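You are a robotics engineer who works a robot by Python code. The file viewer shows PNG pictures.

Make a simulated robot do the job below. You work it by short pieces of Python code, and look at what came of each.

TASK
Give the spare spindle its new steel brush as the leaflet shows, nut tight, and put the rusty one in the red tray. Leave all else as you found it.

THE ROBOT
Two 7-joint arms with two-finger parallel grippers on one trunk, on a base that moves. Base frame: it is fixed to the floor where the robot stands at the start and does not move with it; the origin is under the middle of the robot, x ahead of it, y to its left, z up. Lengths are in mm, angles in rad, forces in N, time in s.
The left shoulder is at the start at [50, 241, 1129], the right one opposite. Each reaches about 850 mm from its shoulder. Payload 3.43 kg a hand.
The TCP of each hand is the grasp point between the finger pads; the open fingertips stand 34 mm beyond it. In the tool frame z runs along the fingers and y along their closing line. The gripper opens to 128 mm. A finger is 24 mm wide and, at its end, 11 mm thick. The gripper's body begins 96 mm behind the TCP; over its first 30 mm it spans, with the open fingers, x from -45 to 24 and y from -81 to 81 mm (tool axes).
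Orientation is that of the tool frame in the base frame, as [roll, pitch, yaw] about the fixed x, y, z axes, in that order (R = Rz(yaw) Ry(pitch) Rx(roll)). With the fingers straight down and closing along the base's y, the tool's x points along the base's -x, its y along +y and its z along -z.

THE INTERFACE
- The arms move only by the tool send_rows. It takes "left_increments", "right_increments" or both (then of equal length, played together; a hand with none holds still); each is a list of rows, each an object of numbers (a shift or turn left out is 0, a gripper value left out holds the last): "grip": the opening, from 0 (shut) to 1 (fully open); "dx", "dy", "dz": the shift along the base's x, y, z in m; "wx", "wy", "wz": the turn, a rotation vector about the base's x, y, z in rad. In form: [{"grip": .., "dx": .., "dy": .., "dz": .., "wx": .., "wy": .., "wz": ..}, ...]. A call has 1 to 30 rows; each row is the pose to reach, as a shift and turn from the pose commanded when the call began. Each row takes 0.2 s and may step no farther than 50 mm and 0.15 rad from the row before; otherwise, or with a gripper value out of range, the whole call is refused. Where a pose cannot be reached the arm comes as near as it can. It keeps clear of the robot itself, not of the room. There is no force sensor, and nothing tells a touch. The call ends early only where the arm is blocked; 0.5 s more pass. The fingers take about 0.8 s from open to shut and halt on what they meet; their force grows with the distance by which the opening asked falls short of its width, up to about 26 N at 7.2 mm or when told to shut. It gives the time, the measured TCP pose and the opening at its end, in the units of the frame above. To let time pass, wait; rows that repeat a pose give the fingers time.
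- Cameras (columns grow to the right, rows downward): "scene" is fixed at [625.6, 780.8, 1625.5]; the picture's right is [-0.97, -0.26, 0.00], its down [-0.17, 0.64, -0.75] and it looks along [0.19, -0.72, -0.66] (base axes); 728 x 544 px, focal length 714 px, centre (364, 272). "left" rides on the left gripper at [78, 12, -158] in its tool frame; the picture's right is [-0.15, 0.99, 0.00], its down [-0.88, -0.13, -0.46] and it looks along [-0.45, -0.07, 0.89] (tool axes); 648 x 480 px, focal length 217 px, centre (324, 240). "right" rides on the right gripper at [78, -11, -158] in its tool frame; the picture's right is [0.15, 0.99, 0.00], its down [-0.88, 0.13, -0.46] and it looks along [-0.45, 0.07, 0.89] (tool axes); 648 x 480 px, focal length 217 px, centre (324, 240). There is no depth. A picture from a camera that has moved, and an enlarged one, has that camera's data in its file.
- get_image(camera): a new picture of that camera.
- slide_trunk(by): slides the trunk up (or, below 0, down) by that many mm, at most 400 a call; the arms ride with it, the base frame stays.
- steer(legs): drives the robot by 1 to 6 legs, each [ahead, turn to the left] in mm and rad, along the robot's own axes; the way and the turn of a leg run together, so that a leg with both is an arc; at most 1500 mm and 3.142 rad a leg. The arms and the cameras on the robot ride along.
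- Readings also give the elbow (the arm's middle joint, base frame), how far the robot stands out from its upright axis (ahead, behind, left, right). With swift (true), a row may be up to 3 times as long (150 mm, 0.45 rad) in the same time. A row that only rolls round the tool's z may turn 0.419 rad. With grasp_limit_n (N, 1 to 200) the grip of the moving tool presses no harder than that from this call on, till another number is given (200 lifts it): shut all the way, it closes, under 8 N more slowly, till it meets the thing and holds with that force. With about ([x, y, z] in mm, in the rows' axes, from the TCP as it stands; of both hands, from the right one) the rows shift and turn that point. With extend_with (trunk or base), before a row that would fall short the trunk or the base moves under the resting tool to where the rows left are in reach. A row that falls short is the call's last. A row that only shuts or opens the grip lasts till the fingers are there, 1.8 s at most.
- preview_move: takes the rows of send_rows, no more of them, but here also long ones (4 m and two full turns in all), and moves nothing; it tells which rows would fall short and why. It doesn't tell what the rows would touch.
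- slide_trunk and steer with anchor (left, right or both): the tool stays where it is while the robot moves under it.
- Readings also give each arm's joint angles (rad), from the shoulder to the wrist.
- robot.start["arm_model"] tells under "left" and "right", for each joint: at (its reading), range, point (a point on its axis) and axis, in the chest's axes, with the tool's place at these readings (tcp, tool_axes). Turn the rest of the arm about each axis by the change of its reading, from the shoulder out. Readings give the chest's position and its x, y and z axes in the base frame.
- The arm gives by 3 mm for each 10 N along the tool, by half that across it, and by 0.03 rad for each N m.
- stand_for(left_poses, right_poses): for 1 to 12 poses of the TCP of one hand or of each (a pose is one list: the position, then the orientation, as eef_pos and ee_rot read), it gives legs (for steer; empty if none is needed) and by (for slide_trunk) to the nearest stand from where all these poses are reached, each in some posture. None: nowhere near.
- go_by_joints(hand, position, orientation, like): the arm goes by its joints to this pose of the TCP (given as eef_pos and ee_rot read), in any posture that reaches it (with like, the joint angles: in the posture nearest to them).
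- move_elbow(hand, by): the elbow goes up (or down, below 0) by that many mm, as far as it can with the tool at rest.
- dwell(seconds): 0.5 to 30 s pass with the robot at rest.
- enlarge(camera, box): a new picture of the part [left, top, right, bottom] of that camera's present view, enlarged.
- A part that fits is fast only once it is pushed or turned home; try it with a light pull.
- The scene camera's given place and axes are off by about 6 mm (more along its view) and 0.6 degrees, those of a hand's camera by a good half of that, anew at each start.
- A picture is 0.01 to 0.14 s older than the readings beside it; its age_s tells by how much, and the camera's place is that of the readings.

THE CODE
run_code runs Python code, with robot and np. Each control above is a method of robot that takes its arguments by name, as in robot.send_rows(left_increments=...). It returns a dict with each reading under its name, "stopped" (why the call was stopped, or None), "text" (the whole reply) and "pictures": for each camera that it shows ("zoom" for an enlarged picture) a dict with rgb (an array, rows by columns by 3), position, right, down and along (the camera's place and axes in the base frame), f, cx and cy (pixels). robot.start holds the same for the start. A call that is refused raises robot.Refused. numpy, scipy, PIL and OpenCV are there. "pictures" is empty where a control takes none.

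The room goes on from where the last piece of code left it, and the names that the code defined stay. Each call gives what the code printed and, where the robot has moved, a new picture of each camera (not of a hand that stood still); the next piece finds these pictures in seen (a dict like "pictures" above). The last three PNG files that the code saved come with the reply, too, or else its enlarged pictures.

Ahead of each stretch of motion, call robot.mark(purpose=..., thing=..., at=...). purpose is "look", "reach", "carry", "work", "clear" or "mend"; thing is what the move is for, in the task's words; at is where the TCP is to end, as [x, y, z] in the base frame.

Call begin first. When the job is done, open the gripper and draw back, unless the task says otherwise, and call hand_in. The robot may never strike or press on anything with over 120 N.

Request:
begin()

```text
The code runs in /workdir/runs/start0.
time_s: 0.0
left_eef_pos: [440.1, -16.4, 1021.0]
left_ee_rot: [3.141, 0.0, -3.14]
left_opening: 128.1
left_joint angles: [1.737, 0.133, -1.374, 1.442, 1.71, -1.806, 1.344]
left_elbow: [354.4, 263.0, 1184.8]
right_eef_pos: [277.4, -341.9, 1034.6]
right_ee_rot: [3.141, 0.0, -3.142]
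right_opening: 128.2
right_joint angles: [-0.119, 1.728, 0.625, 2.295, -1.107, 1.827, -2.295]
right_elbow: [74.6, -547.5, 1186.1]
trunk travel left (down, up): [-300.0, 101.0]
robot x, y, heading: [-2.5, 0.6, 0.001]
stands out: [485.0, 280.0, 324.0, 613.0]
chest position: [-0.4, -0.4, 1128.9]
chest axes: [[1.0, 0.0, 0.0], [0.0, 1.0, 0.0], [0.0, 0.0, 1.0]]
at 0 s; pictures: scene, right, left
```

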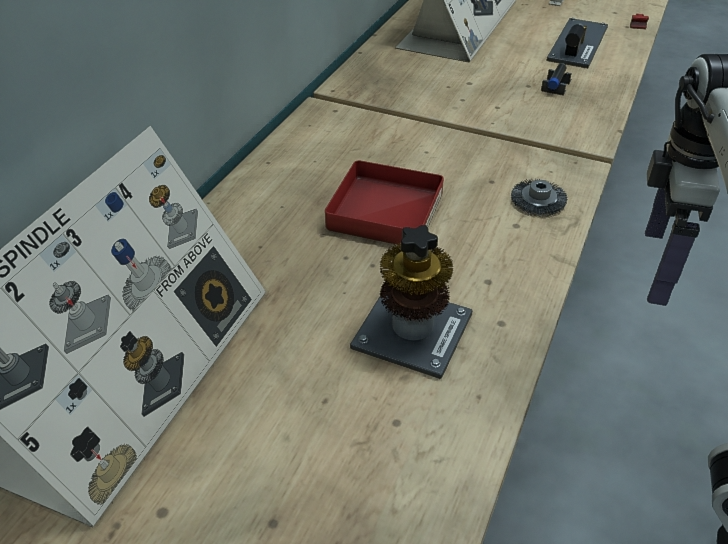

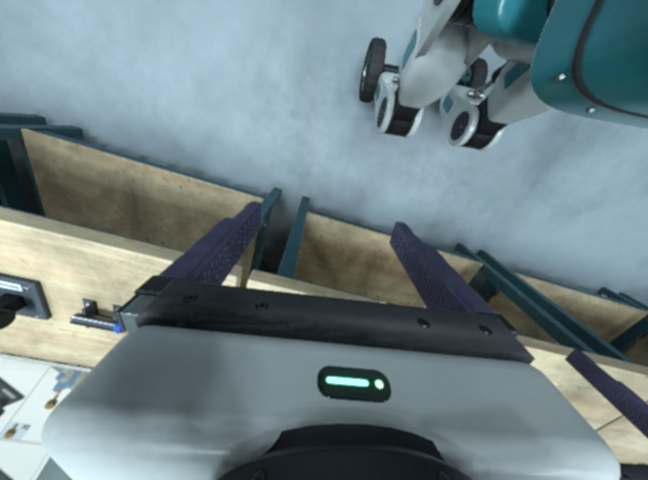

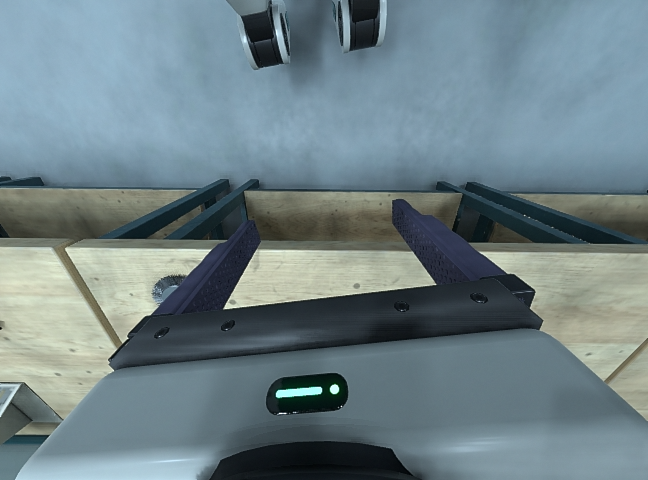

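```python
from PIL import Image
import json
def zoom(cam, box, name):
    r = robot.enlarge(camera=cam, box=box)
    p = r['pictures']['zoom']
    Image.fromarray(p['rgb']).save(name)
    return p
z1=zoom('scene',[0,120,280,340],'z1.png')
z2=zoom('scene',[0,320,240,540],'z2.png')
z3=zoom('scene',[335,215,495,385],'z3.png')
print(z1['rgb'].shape, z3['rgb'].shape)
print({k:v for k,v in robot.start.items() if k!='pictures'})
```

```text
(544, 728, 3) (544, 728, 3)
{'stopped': None, 'text': 'time_s: 0.0\nleft_eef_pos: [440.1, -16.4, 1021.0]\nleft_ee_rot: [3.141, 0.0, -3.14]\nleft_opening: 128.1\nleft_joint angles: [1.737, 0.133, -1.374, 1.442, 1.71, -1.806, 1.344]\nleft_elbow: [354.4, 263.0, 1184.8]\nright_eef_pos: [277.4, -341.9, 1034.6]\nright_ee_rot: [3.141, 0.0, -3.142]\nright_opening: 128.2\nright_joint angles: [-0.119, 1.728, 0.625, 2.295, -1.107, 1.827, -2.295]\nright_elbow: [74.6, -547.5, 1186.1]\ntrunk travel left (down, up): [-300.0, 101.0]\nrobot x, y, heading: [-2.5, 0.6, 0.001]\nstands out: [485.0, 280.0, 324.0, 613.0]\nchest position: [-0.4, -0.4, 1128.9]\nchest axes: [[1.0, 0.0, 0.0], [0.0, 1.0, 0.0], [0.0, 0.0, 1.0]]', 'time_s': 0.0, 'left_eef_pos': [440.1, -16.4, 1021.0], 'left_ee_rot': [3.141, 0.0, -3.14], 'left_opening': 128.1, 'left_joint angles': [1.737, 0.133, -1.374, 1.442, 1.71, -1.806, 1.344], 'left_elbow': [354.4, 263.0, 1184.8], 'right_eef_pos': [277.4, -341.9, 1034.6], 'right_ee_rot': [3.141, 0.0, -3.142], 'right_opening': 128.2, 'right_joint angles': [-0.119, 1.728, 0.625, 2.295, -1.107, 1.827, -2.295], 'right_elbow': [74.6, -547.5, 1186.1], 'trunk travel left (down, up)': [-300.0, 101.0], 'robot x, y, heading': [-2.5, 0.6, 0.001], 'stands out': [485.0, 280.0, 324.0, 613.0], 'chest position': [-0.4, -0.4, 1128.9], 'chest axes': [[1.0, 0.0, 0.0],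 [0.0, 1.0, 0.0], [0.0, 0.0, 1.0]], 'arm_model': {'left': {'at': [1.7373, 0.13317, -1.37427, 1.44182, 1.71042, -1.80607, 1.34303], 'range': [[-1.15192, 2.96706], [-0.40143, 2.56563], [-2.56563, 2.56563], [0.03491, 2.51327], [-2.86234, 2.86234], [-2.00713, 2.00713], [-3.00197, 3.00197]], 'point': [[50.0, 176.8, 0.0], [50.0, 241.2, 0.0], [140.9, 253.5, 15.3], [354.9, 262.9, 55.2], [395.3, 177.1, 80.3], [440.4, -16.1, 128.0], [440.4, -16.1, 73.0]], 'axis': [[0.0, -1.0, 0.0], [-0.1657, 0.0, 0.9862], [-0.9774, -0.1328, -0.1642], [0.1881, -0.1935, -0.9629], [-0.2211, 0.9469, -0.2335], [-0.9738, -0.2274, -0.0001], [-0.0001, 0.0003, 1.0]], 'slides': [False, False, False, False, False, False, False], 'tcp': [440.4, -16.1, -108.0], 'tool_axes': [[-1.0, -0.0017, -0.0001], [-0.0017, 1.0, -0.0003], [0.0001, -0.0003, -1.0]]}, 'right': {'at': [-0.11956, 1.72823, 0.62535, 2.29598, -1.10671, 1.82788, -2.29546], 'range': [[-1.15192, 2.96706], [-0.40143, 2.56563], [-2.56563, 2.56563], [0.03491, 2.51327], [-2.86234, 2.86234], [-2.00713, 2.00713], [-3.00197, 3.00197]], 'point': [[50.0, -176.7, 0.0], [50.0, -241.1, 0.0], [51.7, -333.0, 14.5], [73.3, -545.5, 57.8], [146.7, -489.6, 90.9], [277.6, -341.9, 142.7], [277.6, -341.9, 87.7]], 'axis': [[0.0, -1.0, 0.0], [-0.9929, 0.0, 0.1192], [0.0187, -0.9876, 0.1557], [-0.4857, 0.1271, 0.8648], [0.6416, 0.7238, 0.254], [-0.7482, 0.6634, -0.0003], [0.0001, -0.0004, -1.0]], 'slides': [False, False, False, False, False, False, False], 'tcp': [277.7, -342.0, -93.3], 'tool_axes': [[-1.0, 0.0007, -0.0001], [0.0007, 1.0, -0.0004], [0.0001, -0.0004, -1.0]]}}}
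at 0 s; pictures: z1.png, z2.png, z3.png
```

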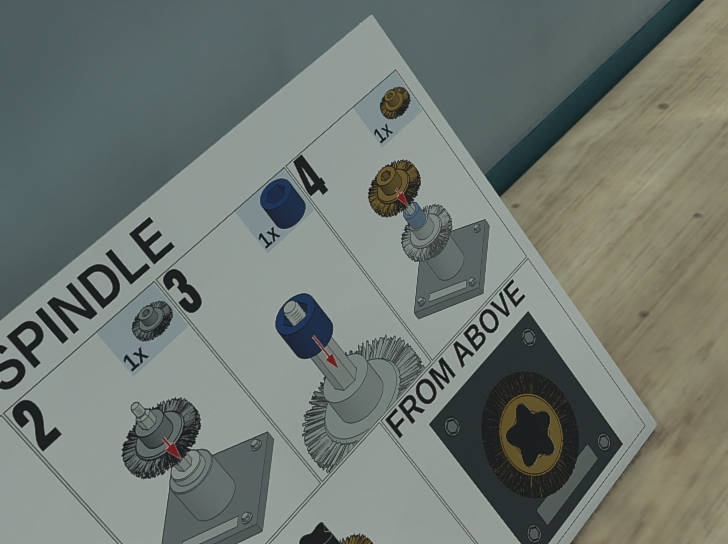

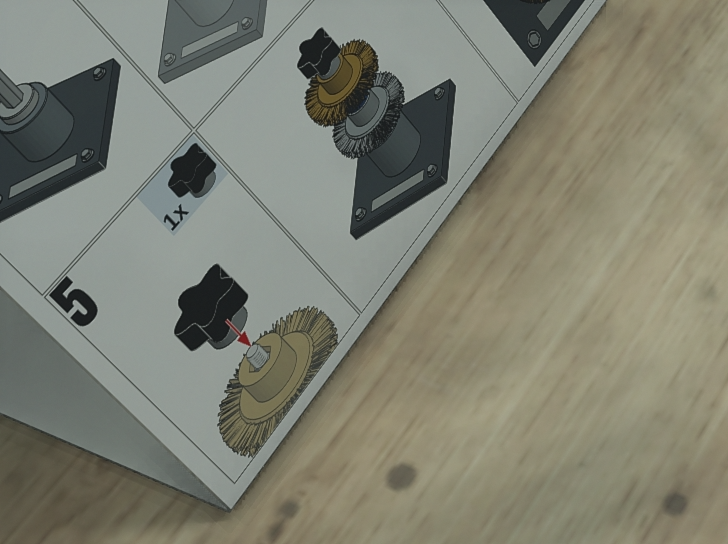

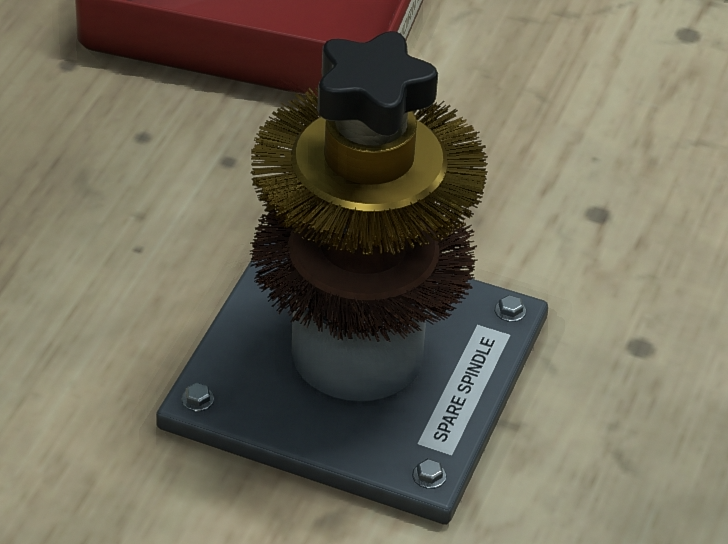

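```python
z1=zoom('scene',[495,165,585,235],'z1.png')
z2=zoom('scene',[30,230,150,370],'z2.png')
z3=zoom('scene',[0,300,100,420],'z3.png')
```

```text
at 0 s; pictures: z1.png, z2.png, z3.png
```

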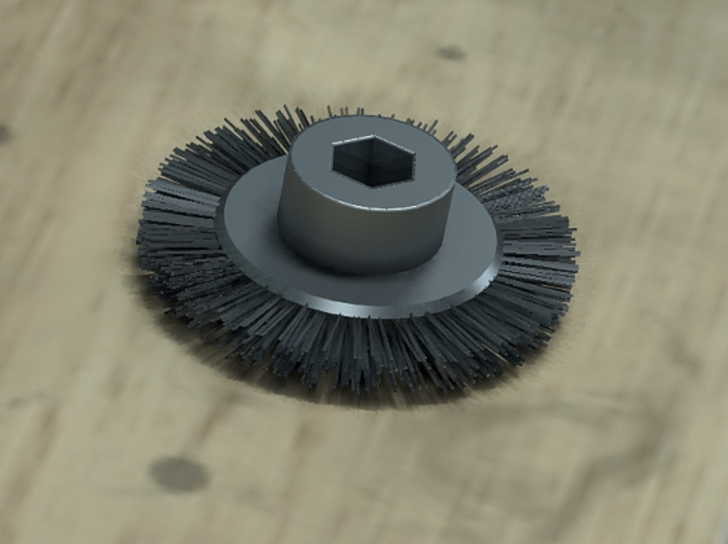

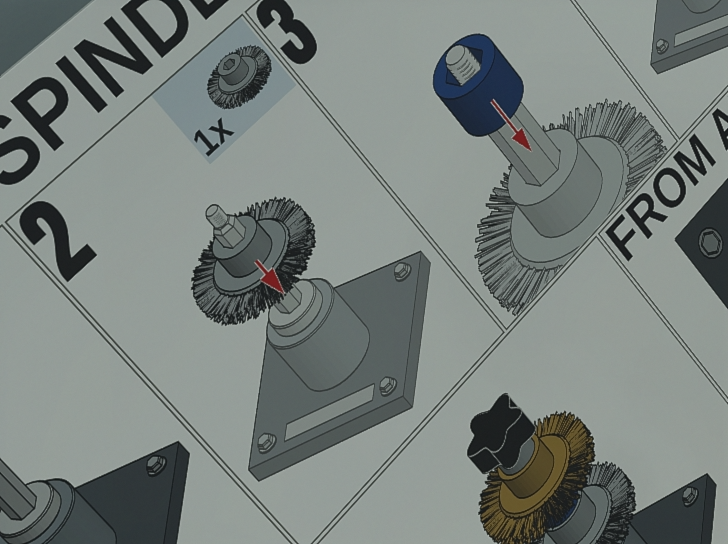

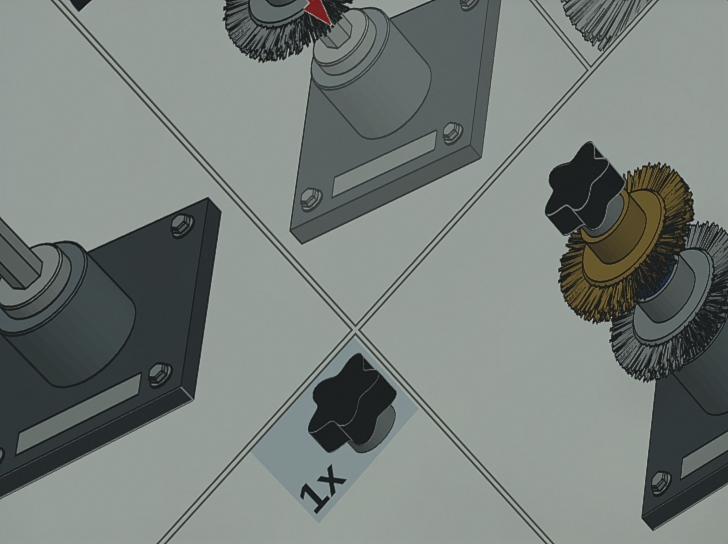

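```python
z1=zoom('scene',[360,215,480,305],'z1.png')
z2=zoom('scene',[310,145,460,255],'z2.png')
z3=zoom('scene',[380,0,680,120],'z3.png')
```

```text
at 0 s; pictures: z1.png, z2.png, z3.png
```

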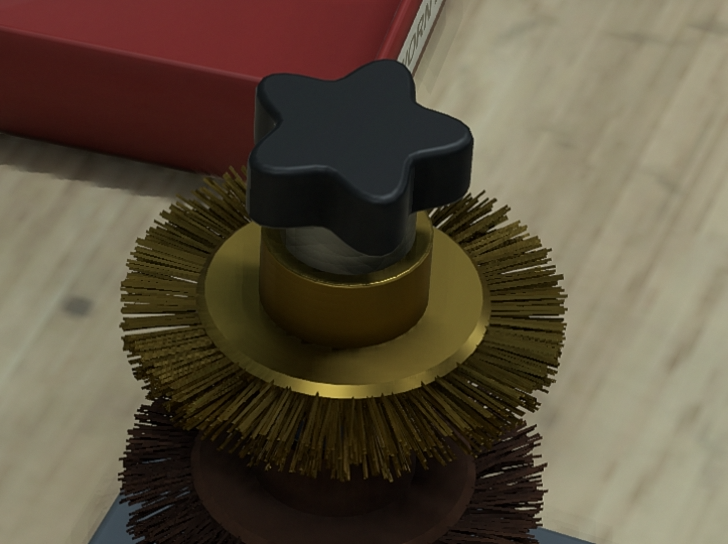

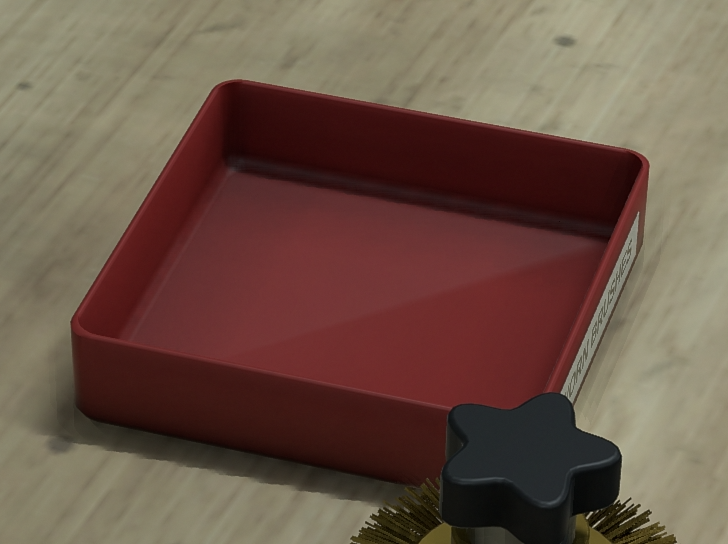

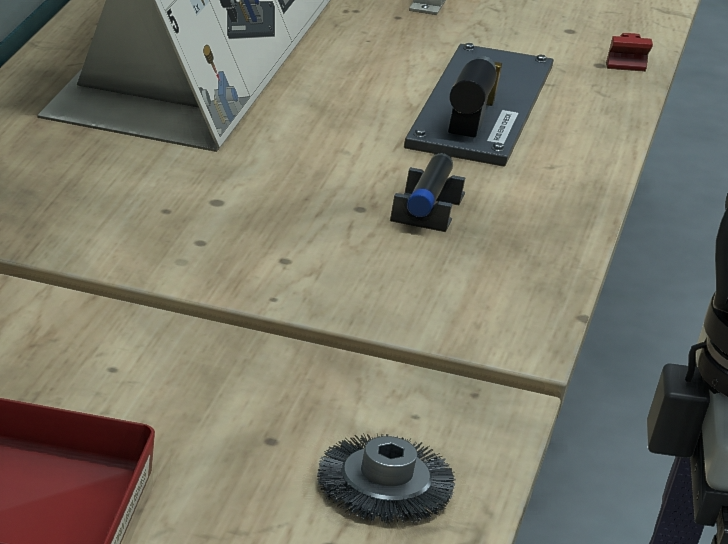

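```python
from scipy.spatial.transform import Rotation as Rot
import cv2
P0=robot.start['pictures']
for k,p in P0.items(): print(k,{a:b for a,b in p.items() if a!='rgb'})
def ray(p,u,v):
    d=np.array(p['along'])+np.array(p['right'])*(u-p['cx'])/p['f']+np.array(p['down'])*(v-p['cy'])/p['f']
    return np.array(p['position'],float), d/np.linalg.norm(d)
def onz(p,u,v,z):
    o,d=ray(p,u,v); return o+d*(z-o[2])/d[2]
def proj(p,X):
    X=np.asarray(X,float)-np.array(p['position'])
    A=np.array([p['right'],p['down'],p['along']]).T
    c=X@np.linalg.inv(A).T
    return np.stack([p['cx']+p['f']*c[...,0]/c[...,2], p['cy']+p['f']*c[...,1]/c[...,2]],-1)
def tri(*rays):
    A=np.zeros((3,3));b=np.zeros(3)
    for o,d in rays:
        M=np.eye(3)-np.outer(d,d);A+=M;b+=M@o
    X=np.linalg.solve(A,b)
    return X,[np.linalg.norm(np.cross(X-o,d)) for o,d in rays]
z1=zoom('left',[30,210,230,360],'z1.png')
z2=zoom('scene',[560,110,680,200],'z2.png')
z3=zoom('right',[0,220,200,370],'z3.png')
for z in (z1,z2,z3): print({a:b for a,b in z.items() if a!='rgb'})
```

```text
scene {'position': array([ 625.6,  780.8, 1625.5]), 'right': array([-0.9657, -0.2598,  0.    ]), 'down': array([-0.1722,  0.6399, -0.7489]), 'along': array([ 0.1946, -0.7232, -0.6627]), 'f': 714.5, 'cx': 364.0, 'cy': 272.0, 'age_s': 0.101}
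right {'position': array([ 201.6, -352.5, 1193.8]), 'right': array([-1.463e-01,  9.892e-01, -7.000e-04]), 'down': array([0.8806, 0.1305, 0.4557]), 'along': array([ 0.4508,  0.0661, -0.8902]), 'f': 216.7, 'cx': 324.0, 'cy': 240.0, 'age_s': 0.088}
left {'position': array([ 362.7,   -4.3, 1179. ]), 'right': array([1.435e-01, 9.897e-01, 2.000e-04]), 'down': array([ 0.8809, -0.1279,  0.4557]), 'along': array([ 0.451 , -0.0652, -0.8901]), 'f': 216.7, 'cx': 324.0, 'cy': 240.0, 'age_s': 0.106}
{'position': array([ 362.7,   -4.3, 1179. ]), 'right': array([1.435e-01, 9.897e-01, 2.000e-04]), 'down': array([ 0.8809, -0.1279,  0.4557]), 'along': array([ 0.451 , -0.0652, -0.8901]), 'f': 693.3, 'cx': 944.8, 'cy': 96.0, 'age_s': 0.106}
{'position': array([ 625.6,  780.8, 1625.5]), 'right': array([-0.9657, -0.2598,  0.    ]), 'down': array([-0.1722,  0.6399, -0.7489]), 'along': array([ 0.1946, -0.7232, -0.6627]), 'f': 4318.5, 'cx': -1183.4, 'cy': 979.2, 'age_s': 0.101}
{'position': array([ 201.6, -352.5, 1193.8]), 'right': array([-1.463e-01,  9.892e-01, -7.000e-04]), 'down': array([0.8806, 0.1305, 0.4557]), 'along': array([ 0.4508,  0.0661, -0.8902]), 'f': 693.3, 'cx': 1036.8, 'cy': 64.0, 'age_s': 0.088}
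at 0 s; pictures: z1.png, z2.png, z3.png
```

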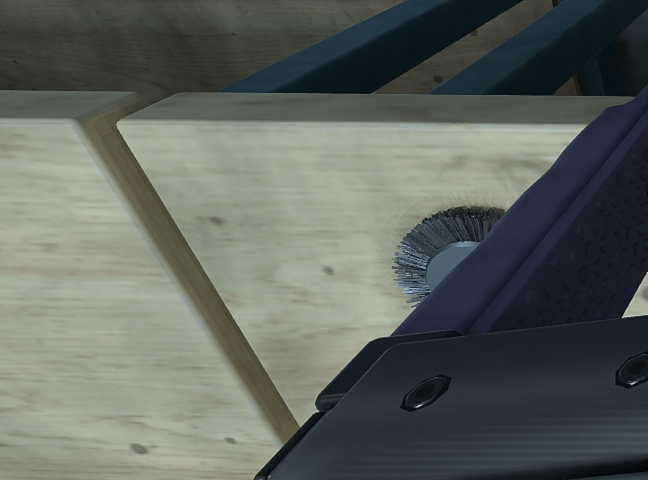

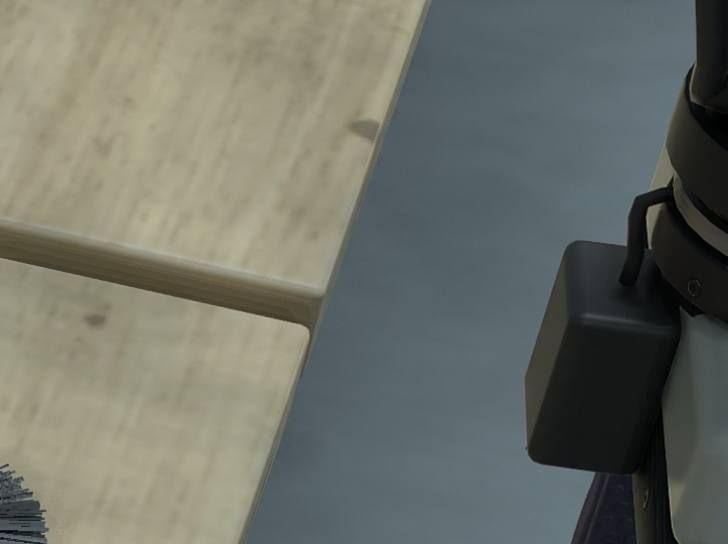

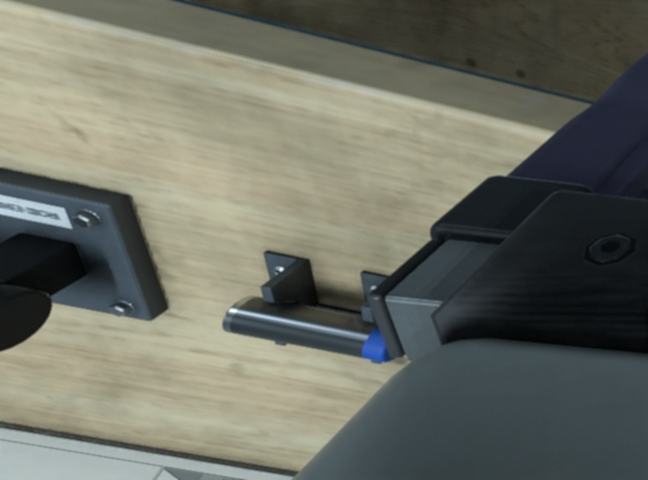

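```python
print(tri(ray(z1,117,124),ray(z2,309,327)))
print(tri(ray(z1,76,121),ray(z2,324,293)))
print(tri(ray(z1,215,221),ray(z2,95,320)))
zb=zoom('scene',[495,165,585,235],'z1.png')
print(tri(ray(z1,328,271),ray(zb,450,52)))
S=P0['scene']
for zt in (830,840,850):
    print(zt)
    for n,(u,v) in dict(plateL=(350,348),plateF=(441,378),plateR=(472,314),brush=(539,200),tray=(328,234),corner=(611,164),edge=(485,540),leafF=(92,526),leafR=(265,293)).items():
        print(n,onz(S,u,v,zt).round(0))
```

```text
(array([ 472.50623343, -438.96611916,  882.53296447]), [np.float64(5.227897168346158), np.float64(5.227897168346138)])
(array([ 468.26236836, -459.48706039,  882.26707177]), [np.float64(5.845745603067629), np.float64(5.8457456030677735)])
(array([ 536.6388526 , -433.12462116,  878.30768635]), [np.float64(4.951910340108459), np.float64(4.951910340108197)])
(array([ 579.03358457, -392.66898153,  877.22152636]), [np.float64(4.911922949550511), np.float64(4.911922949550564)])
830
plateL [835.  84. 830.]
plateF [692. 106. 830.]
plateR [669. -35. 830.]
brush [ 592. -372.  830.]
tray [ 948. -170.  830.]
corner [ 462. -536.  830.]
edge [597. 336. 830.]
leafF [1055.  441.  830.]
leafR [1001.    4.  830.]
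840
plateL [832.  93. 840.]
plateF [692. 115. 840.]
plateR [668. -25. 840.]
brush [ 593. -358.  840.]
tray [ 944. -158.  840.]
corner [ 464. -520.  840.]
edge [598. 342. 840.]
leafF [1049.  445.  840.]
leafR [997.  14. 840.]
850
plateL [830. 102. 850.]
plateF [691. 123. 850.]
plateR [668. -15. 850.]
brush [ 593. -343.  850.]
tray [ 940. -146.  850.]
corner [ 466. -503.  850.]
edge [598. 348. 850.]
leafF [1044.  450.  850.]
leafR [992.  24. 850.]
at 0 s; pictures: z1.png
```

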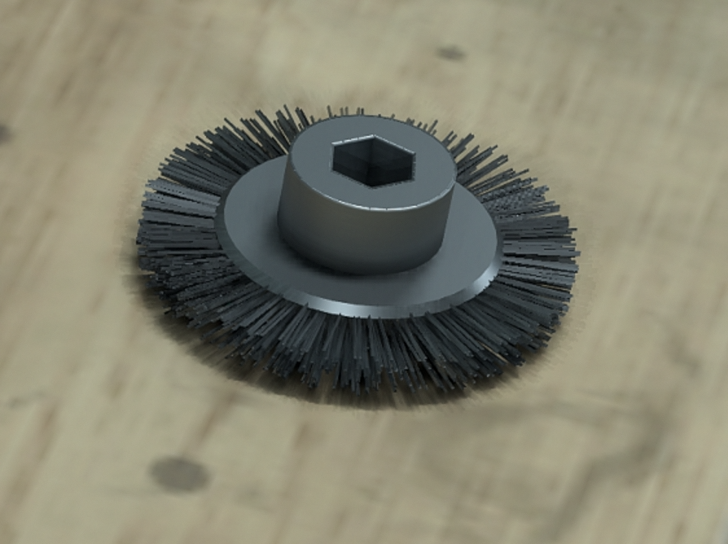

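```python
L=P0['left'];Rr=P0['right']
print('knees',tri(ray(L,265,42),ray(Rr,402,120)),tri(ray(L,364,20),ray(Rr,478,130)))
print('leg foot',tri(ray(L,257,180),ray(Rr,306,197)),tri(ray(L,227,180),ray(Rr,279,188)))
print('shelf corner',tri(ray(L,246,191),ray(Rr,305,211)))
zt=880
for n,(u,v) in dict(plateL=(350,348),plateF=(441,378),plateR=(472,314),brush=(539,200),trayL=(328,234),trayB=(358,179),trayR=(441,194),corner=(611,164),edge=(485,540),leafF=(92,526),leafR=(265,293)).items():
    print(n,onz(S,u,v,zt).round(0))
for uv in [(70,249),(350,251),(640,254)]: print('edge L',onz(L,*uv,zt).round(0))
zs=zoom('scene',[335,215,495,385],'z3.png')
b=[onz(zs,u,v,zt+12) for u,v in [(197,398),(429,474),(510,309)]]
print(np.round(b), (b[0]+b[2])/2, np.linalg.norm(b[0]-b[1]),np.linalg.norm(b[2]-b[1]))
C=(b[0]+b[2])/2
for z in range(880,1060,10): print(z,proj(zs,[C[0],C[1],z]).round(0))
za=zoom('left',[200,180,300,260],'z1.png')
zc=zoom('left',[370,180,470,260],'z2.png')
zd=zoom('scene',[630,200,728,310],'z3.png')
```

```text
knees (array([ 143.72168187, -125.43166197,  451.74797025]), [np.float64(0.2633240556247495), np.float64(0.2633240556248104)]) (array([130.73400317, 133.51381578, 419.96169485]), [np.float64(2.0320144947500327), np.float64(2.0320144947500736)])
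leg foot (array([ 557.89283561, -403.69871068,  -26.23796011]), [np.float64(2.422960155789425), np.float64(2.42296015578949)]) (array([ 529.54743639, -559.64222174,  -16.22479849]), [np.float64(1.2626180024326699), np.float64(1.2626180024327147)])
shelf corner (array([ 561.20760162, -391.68429455,  200.70419348]), [np.float64(1.4634011478245212), np.float64(1.463401147824597)])
plateL [822. 128. 880.]
plateF [688. 149. 880.]
plateR [666.  16. 880.]
brush [ 594. -300.  880.]
trayL [ 928. -110.  880.]
trayB [ 923. -280.  880.]
trayR [ 766. -273.  880.]
corner [ 472. -453.  880.]
edge [599. 364. 880.]
leafF [1028.  462.  880.]
leafR [978.  53. 880.]
edge L [ 472. -427.  880.]
edge L [540.  12. 880.]
edge L [612. 472. 880.]
[[806. 118. 892.]
 [699. 135. 892.]
 [682.  28. 892.]] [743.97092539  73.00037423 892.        ] 107.57145622274696 108.60010468911354
880 [355. 371.]
890 [356. 356.]
900 [357. 340.]
910 [359. 324.]
920 [360. 308.]
930 [361. 292.]
940 [362. 275.]
950 [363. 258.]
960 [364. 241.]
970 [365. 224.]
980 [366. 206.]
990 [367. 189.]
1000 [368. 171.]
1010 [370. 152.]
1020 [371. 134.]
1030 [372. 115.]
1040 [373.  96.]
1050 [374.  77.]
at 0 s; pictures: z1.png, z2.png, z3.png
```

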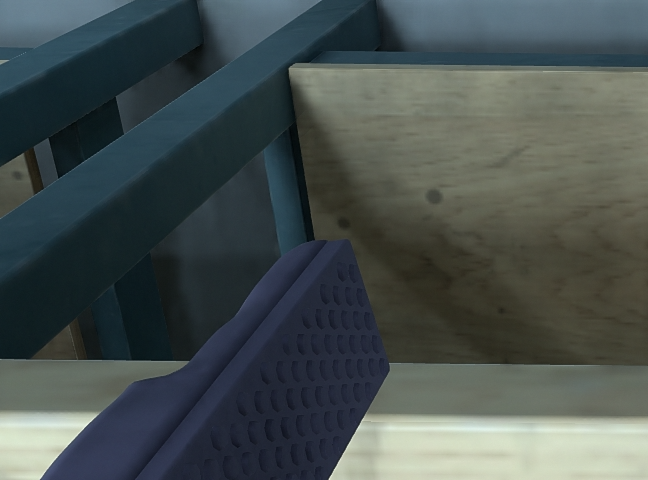

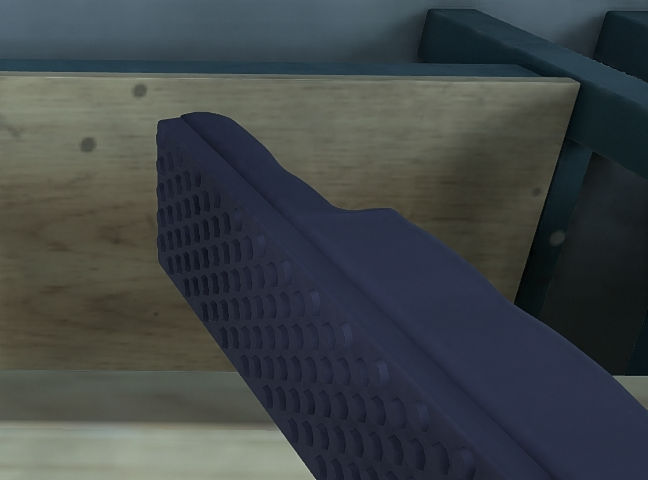

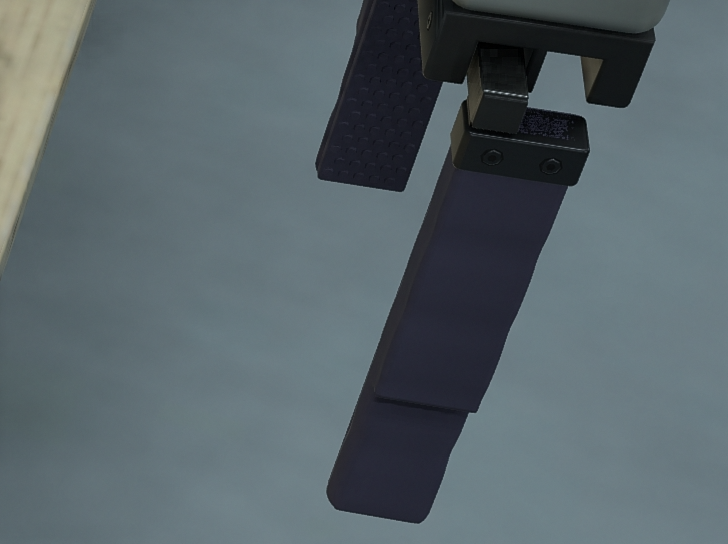

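```python
def pose(r,h):
    return np.array(r[h+'_eef_pos'],float), Rot.from_euler('xyz',r[h+'_ee_rot'])
p,R=pose(robot.start,'left')
for y in (-64,64,75):
    for x in (-12,12):
        X=p+R.apply([x,y,34])
        print((x,y),X.round(1),'scene',proj(zd,X).round(0),'za',proj(za,X).round(0),'zc',proj(zc,X).round(0))
print(robot.stand_for(left_poses=[[744,73,1090,3.1416,0,3.1416],[744,73,960,3.1416,0,0],[594,-300,930,3.1416,0,3.1416],[830,-180,930,3.1416,0,3.1416]]))
```

```text
(-12, -64) [452.2 -80.4 987. ] scene [293. 206.] za [393. 366.] zc [-627.  366.]
(12, -64) [428.2 -80.4 987. ] scene [381. 220.] za [351. 233.] zc [-669.  233.]
(-12, 64) [452.   47.6 987. ] scene [304. 505.] za [1169.  263.] zc [149. 263.]
(12, 64) [428.   47.6 987. ] scene [401. 522.] za [1169.  118.] zc [149. 118.]
(-12, 75) [452.   58.6 987. ] scene [305. 534.] za [1239.  254.] zc [219. 254.]
(12, 75) [428.   58.6 987. ] scene [402. 551.] za [1242.  108.] zc [222. 108.]
{'stopped': None, 'text': 'legs: [[0.0, -0.588], [270.4, 0.0], [0.0, 0.065]]\nby: 0.0', 'legs': [[0.0, -0.588], [270.4, 0.0], [0.0, 0.065]], 'by': 0.0, 'pictures': {}}
at 0 s; pictures: scene
```

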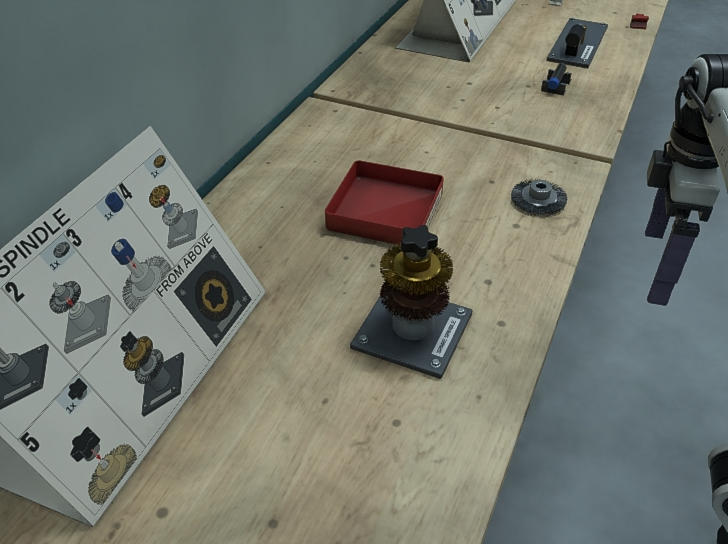

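```python
z1=zoom('scene',[60,420,140,500],'z1.png')
z2=zoom('scene',[95,225,175,305],'z2.png')
z3=zoom('scene',[390,220,450,280],'z3.png')
zn0=z3
print({a:b for a,b in z3.items() if a!='rgb'})
```

```text
{'position': array([ 625.6,  780.8, 1625.5]), 'right': array([-0.9657, -0.2598,  0.    ]), 'down': array([-0.1722,  0.6399, -0.7489]), 'along': array([ 0.1946, -0.7232, -0.6627]), 'f': 6477.8, 'cx': -143.7, 'cy': 471.5, 'age_s': 0.101}
at 0 s; pictures: z1.png, z2.png, z3.png
```

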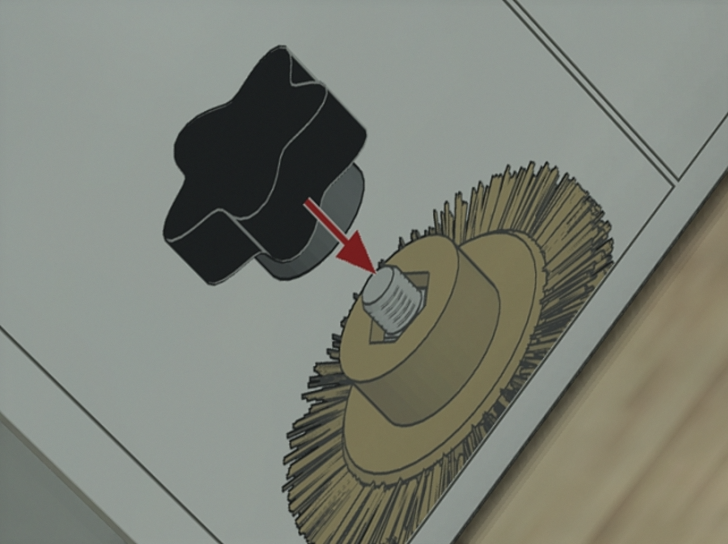

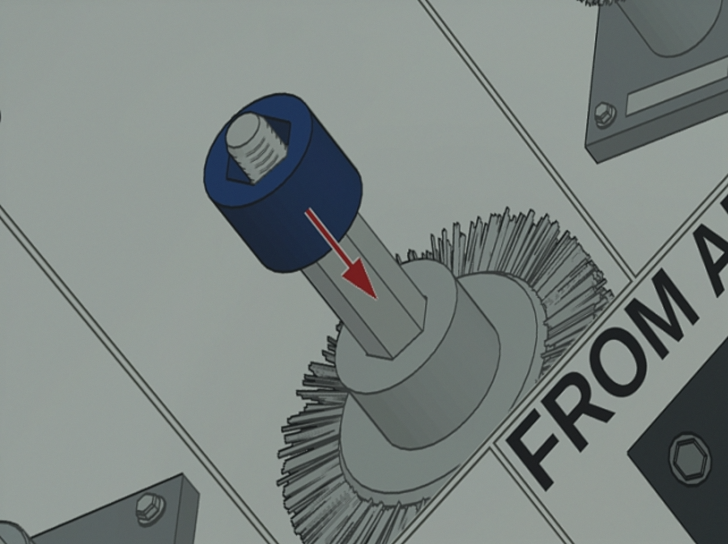

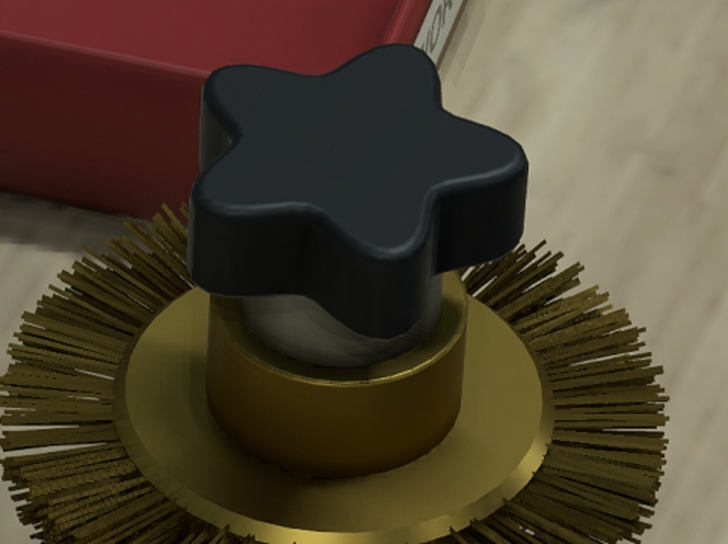

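```python
OBS=[]  # (name, cam, picdict(without rgb), u, v)
def meta(p): return {a:(np.array(b,float) if a in('position','right','down','along') else b) for a,b in p.items() if a!='rgb'}
def ob(name,cam,p,u,v,s=1.0): OBS.append((name,cam,meta(p),u,v,s))
zl=dict(meta(L),f=693.3,cx=944.8,cy=96.0); zsc=dict(meta(S),f=4318.5,cx=-1183.4,cy=979.2)
ob('t_c1','left',zl,117,124,2); ob('t_c1','scene',zsc,309,327,4)
ob('t_k1','left',zl,215,221); ob('t_k1','scene',zsc,95,320,2)
ob('t_k2','left',zl,328,271); ob('t_k2','scene',zb,450,52,2)
zd0,za0,zc0=zd,za,zc
# reference views while nothing hides the bench
ref_brush=zb; ref_stack=zs
ref_all=robot.get_image(camera='scene')['pictures']['scene']
robot.mark(purpose='reach',thing='nut of the spare spindle',at=[690,-16,1120])
r=robot.slide_trunk(by=100); print(r['text'])
r=robot.steer(legs=[[250,0]]); print(r['text'])
```

```text
time_s: 1.8
left_eef_pos: [440.8, -15.2, 1119.6]
left_ee_rot: [3.141, 0.0, -3.14]
left_opening: 128.1
left_joint angles: [1.737, 0.134, -1.375, 1.443, 1.71, -1.805, 1.344]
left_elbow: [355.6, 261.8, 1280.7]
right_eef_pos: [277.3, -342.0, 1135.3]
right_ee_rot: [3.141, 0.0, 3.14]
right_opening: 128.2
right_joint angles: [-0.113, 1.728, 0.62, 2.297, -1.107, 1.827, -2.295]
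right_elbow: [74.0, -544.6, 1285.4]
trunk travel left (down, up): [-400.0, 1.0]
robot x, y, heading: [-2.5, 0.6, 0.001]
stands out: [486.0, 280.0, 324.0, 613.0]
chest position: [0.4, -0.3, 1228.9]
chest axes: [[1.0, 0.0, -0.0002], [0.0, 1.0, 0.0001], [0.0002, -0.0001, 1.0]]
time_s: 3.9
left_eef_pos: [690.9, -18.4, 1121.4]
left_ee_rot: [3.141, 0.0, 3.139]
left_opening: 128.1
left_joint angles: [1.737, 0.133, -1.374, 1.442, 1.71, -1.806, 1.344]
left_elbow: [604.4, 261.1, 1284.3]
right_eef_pos: [527.2, -342.8, 1134.8]
right_ee_rot: [3.141, 0.0, 3.136]
right_opening: 128.2
right_joint angles: [-0.113, 1.73, 0.62, 2.297, -1.105, 1.827, -2.295]
right_elbow: [323.0, -544.1, 1285.0]
trunk travel left (down, up): [-400.0, 1.0]
robot x, y, heading: [254.8, -1.0, -0.006]
stands out: [486.0, 280.0, 324.0, 613.0]
chest position: [251.4, 0.3, 1229.0]
chest axes: [[1.0, -0.0037, -0.0005], [0.0037, 1.0, 0.0], [0.0005, 0.0, 1.0]]
at 4 s; pictures: scene, right, left
```

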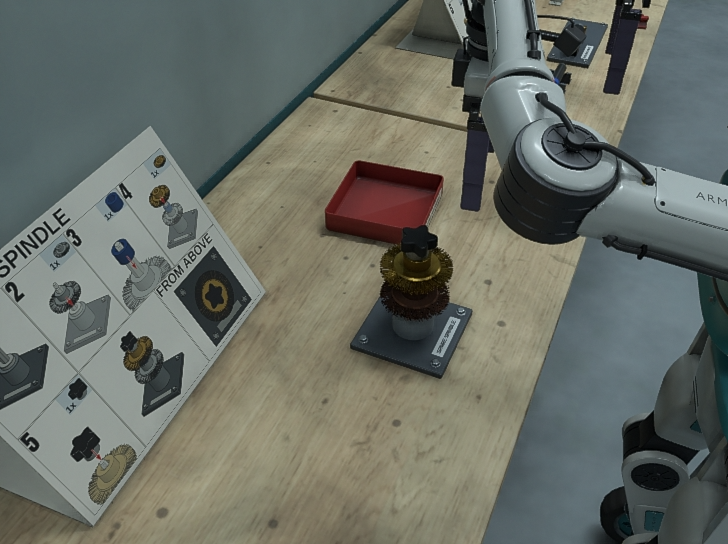

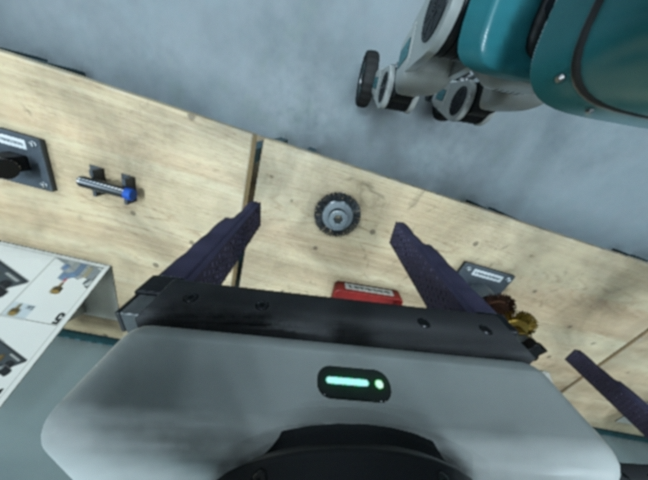

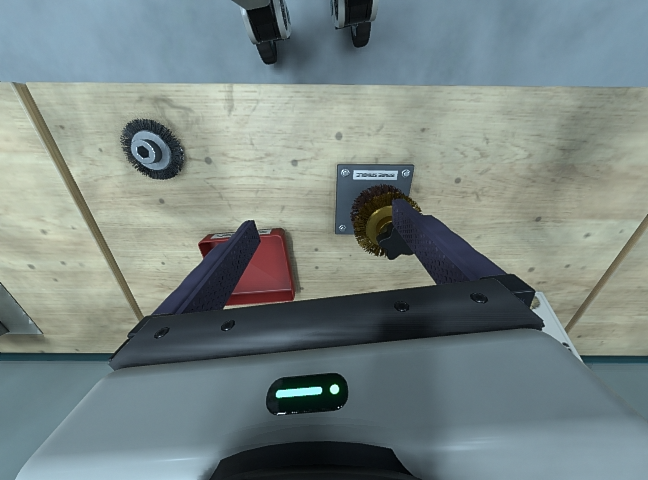

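```python
r1=r
a1=zoom('left',[320,155,464,265],'z1.png')
a2=zoom('left',[105,105,225,195],'z2.png')
a3=zoom('right',[290,175,398,255],'z3.png')
```

```text
at 4 s; pictures: z1.png, z2.png, z3.png
```

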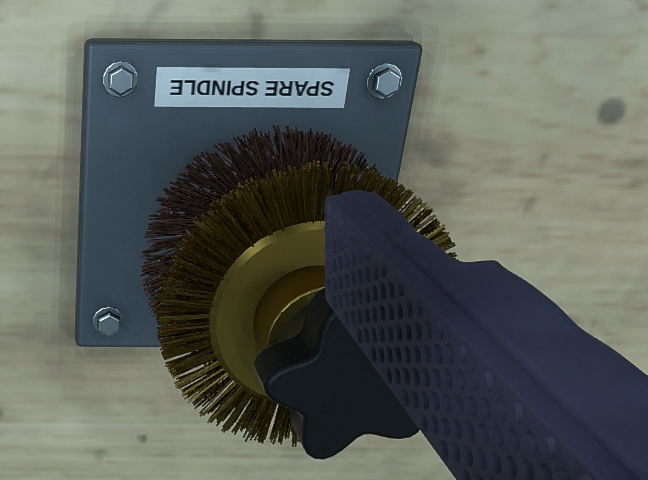

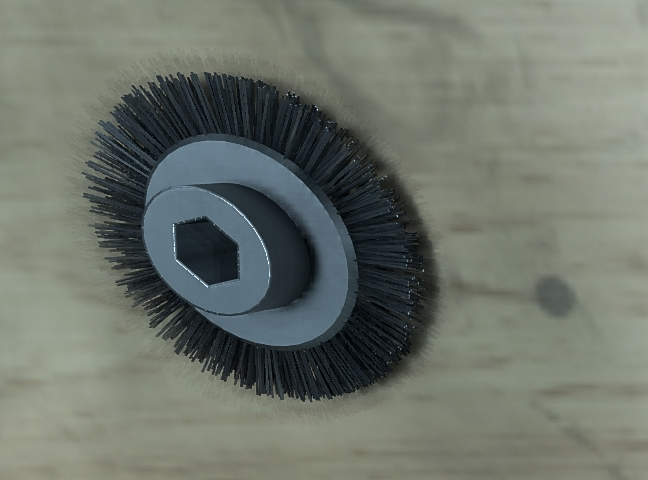

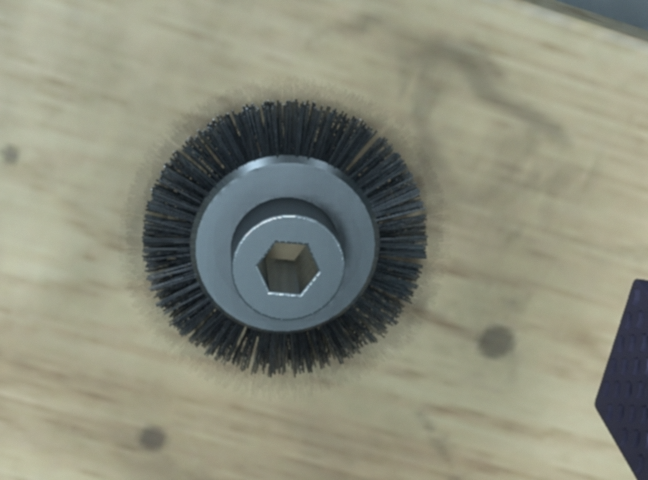

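```python
a4=zoom('right',[445,250,605,370],'z1.png')
a5=zoom('right',[220,185,420,275],'z2.png')
a6=zoom('scene',[430,130,550,220],'z3.png')
```

```text
at 4 s; pictures: z1.png, z2.png, z3.png
```

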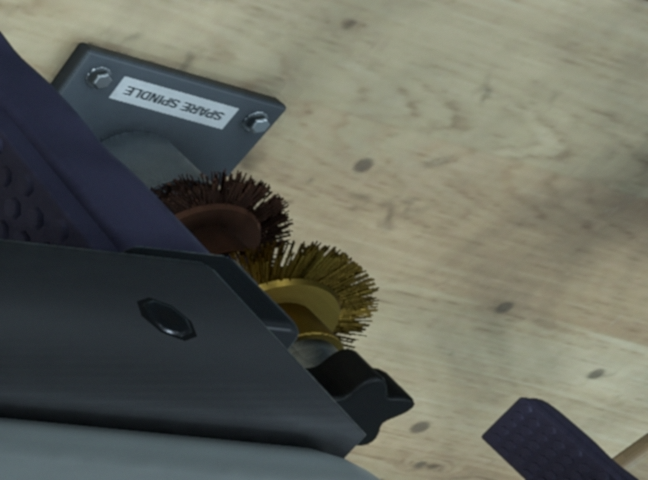

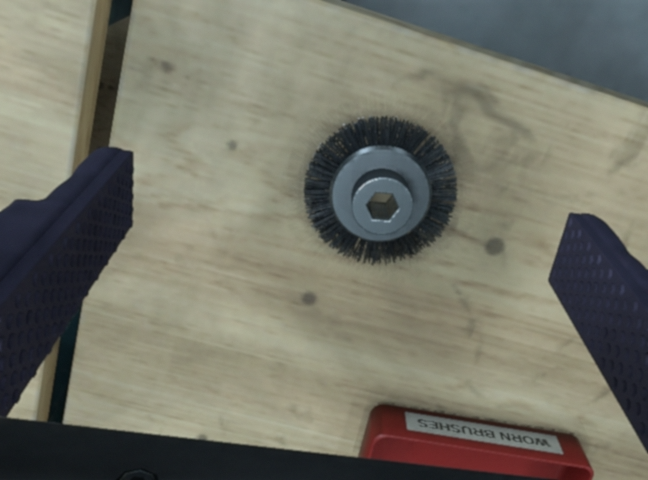

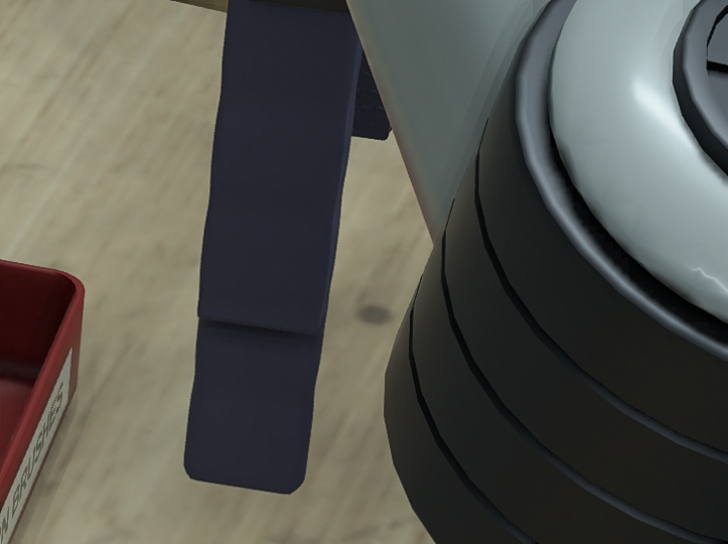

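```python
from scipy.optimize import least_squares
zs=ref_stack; zb=ref_brush
for n,l in {
 'b_FR':[('left',a1,120,78),('scene',zs,510,303),('right',a4,101,78)],
 'b_FL':[('left',a1,387,81),('scene',zs,429,468),('right',a4,260,124)],
 'b_BL':[('scene',zs,196,392)], 'b_BR':[('left',a1,106,322)],
 'l_1':[('left',a1,157,67),('scene',zs,511,334),('right',a4,125,76)],
 'l_2':[('left',a1,349,68),('scene',zs,450,455),('right',a4,239,109)],
 'l_3':[('left',a1,345,107),('scene',zs,417,444),('right',a4,222,129)],
 'l_4':[('left',a1,155,107),('scene',zs,477,325),('right',a4,109,97)],
 't_k3':[('left',a1,611,110),('right',a4,364,165)],
 't_k4':[('left',a2,553,296),('right',a3,496,341),('scene',zb,179,475)],
 't_k2':[('right',a3,10,154)], 't_k1':[('right',a5,166,67)],
 'newhex':[('left',a2,206.5,252),('right',a3,288,268.3),('scene',zb,373,161.5)]}.items():
    for c,p,u,v in l: ob(n,c,p,u,v,1.5)
ob('t_k3','scene',S,396.5,423.5,0.7)
FOBS=[] # finger corners: cam, pic, tcp pose, sx, y, u, v
def fob(cam,p,ps,sx,y,u,v,s=2): FOBS.append((cam,meta(p),ps,sx,y,u,v,s))
pl0=pose(robot.start,'left'); pl1=pose(r1,'left'); pr1=pose(r1,'right')
fob('left',za0,pl0,1,-64,349,240);fob('left',za0,pl0,-1,-64,389,369);fob('left',zc0,pl0,1,64,158,121);fob('left',zc0,pl0,-1,64,159,261)
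fob('right',a5,pr1,1,-64,133,152);fob('right',a5,pr1,-1,-64,132,225);fob('right',a5,pr1,1,64,570,213);fob('right',a5,pr1,-1,64,549,281)
fob('scene',zd0,pl0,-1,-64,318,178,3);fob('scene',zd0,pl0,1,-64,404,191,3)
fob('right',a4,pl1,-1,64,482,437);fob('right',a4,pl1,1,64,523,398)
CAL={c:np.zeros(6) for c in('scene','left','right')}
def cor(p,cam,cal=None):
    c=(cal or CAL)[cam]
    A=np.array([p['right'],p['down'],p['along']],float).T
    U,_,Vt=np.linalg.svd(A);A=U@Vt
    B=A@Rot.from_rotvec(c[3:]).as_matrix()
    q=dict(p);q['position']=np.array(p['position'])+A@c[:3];q['right'],q['down'],q['along']=B.T
    return q
PTS={}
def BA(verbose=True):
    global CAL,PTS,FW
    names=sorted({o[0] for o in OBS})
    x0=[*CAL['scene'],*CAL['left'],*CAL['right'],11.5,0,0,880,897,890]
    for n in names:
        rs=[ray(cor(o[2],o[1]),o[3],o[4]) for o in OBS if o[0]==n]
        x0+=list(PTS[n] if n in PTS else (tri(*rs)[0] if len(rs)>1 else rs[0][0]+rs[0][1]*(897-rs[0][0][2])/rs[0][1][2]))
    def res(x,det=False):
        cal={'scene':x[:6],'left':x[6:12],'right':x[12:18]}
        w,dy,dz,zt,zbo,zl=x[18:24];P=dict(zip(names,x[24:].reshape(-1,3)))
        out=[];D=[]
        for n,c,p,u,v,s in OBS:
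            q=cor(p,c,cal);e=proj(q,P[n])-[u,v];dist=np.linalg.norm(P[n]-q['position'])
            sg=np.hypot(s,(0.0 if c=='scene' else 0.25)*p['f']/dist)
            out+=list(e/sg);D.append((n,c,(e*dist/p['f']).round(2)))
        for c,p,(tp,tR),sx,y,u,v,s in FOBS:
            X=tp+tR.apply([sx*w,y+np.sign(y)*dy,34+dz]);q=cor(p,c,cal);e=proj(q,X)-[u,v];dist=np.linalg.norm(X-q['position'])
            out+=list(e/s);D.append(('fing',c,(e*dist/p['f']).round(2)))
        for n in names:
            if n[:2]=='t_' and n[2]=='k': out.append((P[n][2]-zt)/0.1)
            if n[:2]=='b_': out.append((P[n][2]-zbo)/0.1)
            if n[:2]=='l_': out.append((P[n][2]-zl)/0.1)
        out+=list(x[:3]/[5,5,8])+list(x[3:6]/0.008)
        for k in (6,12): out+=list(x[k:k+3]/3)+list(x[k+3:k+6]/0.005)
        out+=[(w-11.5)/0.7,dy/0.5,dz/1.0]
        return D if det else np.array(out)
    s=least_squares(res,np.array(x0,float),x_scale='jac',loss='soft_l1')
    x=s.x;CAL={'scene':x[:6],'left':x[6:12],'right':x[12:18]};PTS=dict(zip(names,x[24:].reshape(-1,3)));FW=x[18:24]
    if verbose:
        for c in CAL: print(c,CAL[c][:3].round(1),np.degrees(CAL[c][3:]).round(2))
        print('w,dy,dz,zt,zbolt,zlabel',FW.round(2),'cost',s.cost)
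        for n in names: print(n,PTS[n].round(1))
        print([d for d in res(x,True) if np.abs(d[2]).max()>0.6])
BA()
print((PTS['b_FR']+PTS['b_BL'])/2,(PTS['b_FL']+PTS['b_BR'])/2)
```

```text
scene [-1.4 -1.9 -2.5] [-0.44 -0.33  0.24]
left [-0.7 -0.4 -0.8] [-0.    0.06  0.11]
right [-4.4 -2.3 -6.2] [ 0.05 -0.06  0.05]
w,dy,dz,zt,zbolt,zlabel [1.1650e+01 1.3300e+00 3.3000e-01 8.6057e+02 8.7697e+02 8.7300e+02] cost 11.079691609860763
b_BL [815.8 111.4 877. ]
b_BR [797.    2.2 877. ]
b_FL [706.6 129.2 877. ]
b_FR [688.8  20.2 877. ]
l_1 [686.8  36.2 873. ]
l_2 [699.8 115.3 873. ]
l_3 [715.3 113.1 873. ]
l_4 [702.8  34.  873. ]
newhex [ 601.6 -308.   892.8]
t_c1 [ 476.6 -462.1  860.3]
t_k1 [ 542.4 -449.7  860.6]
t_k2 [ 585.8 -406.4  860.6]
t_k3 [737.5 231.8 860.6]
t_k4 [ 631.8 -223.2  860.6]
[('b_FR', 'scene', array([0.87, 0.18])), ('b_FR', 'right', array([0.3 , 0.96])), ('t_k4', 'left', array([ 0.61, -0.1 ]))]
[752.34473256  65.82526807 876.97096174] [751.81110437  65.67588829 876.97641427]
at 4 s; pictures: none, as the robot has not moved
```

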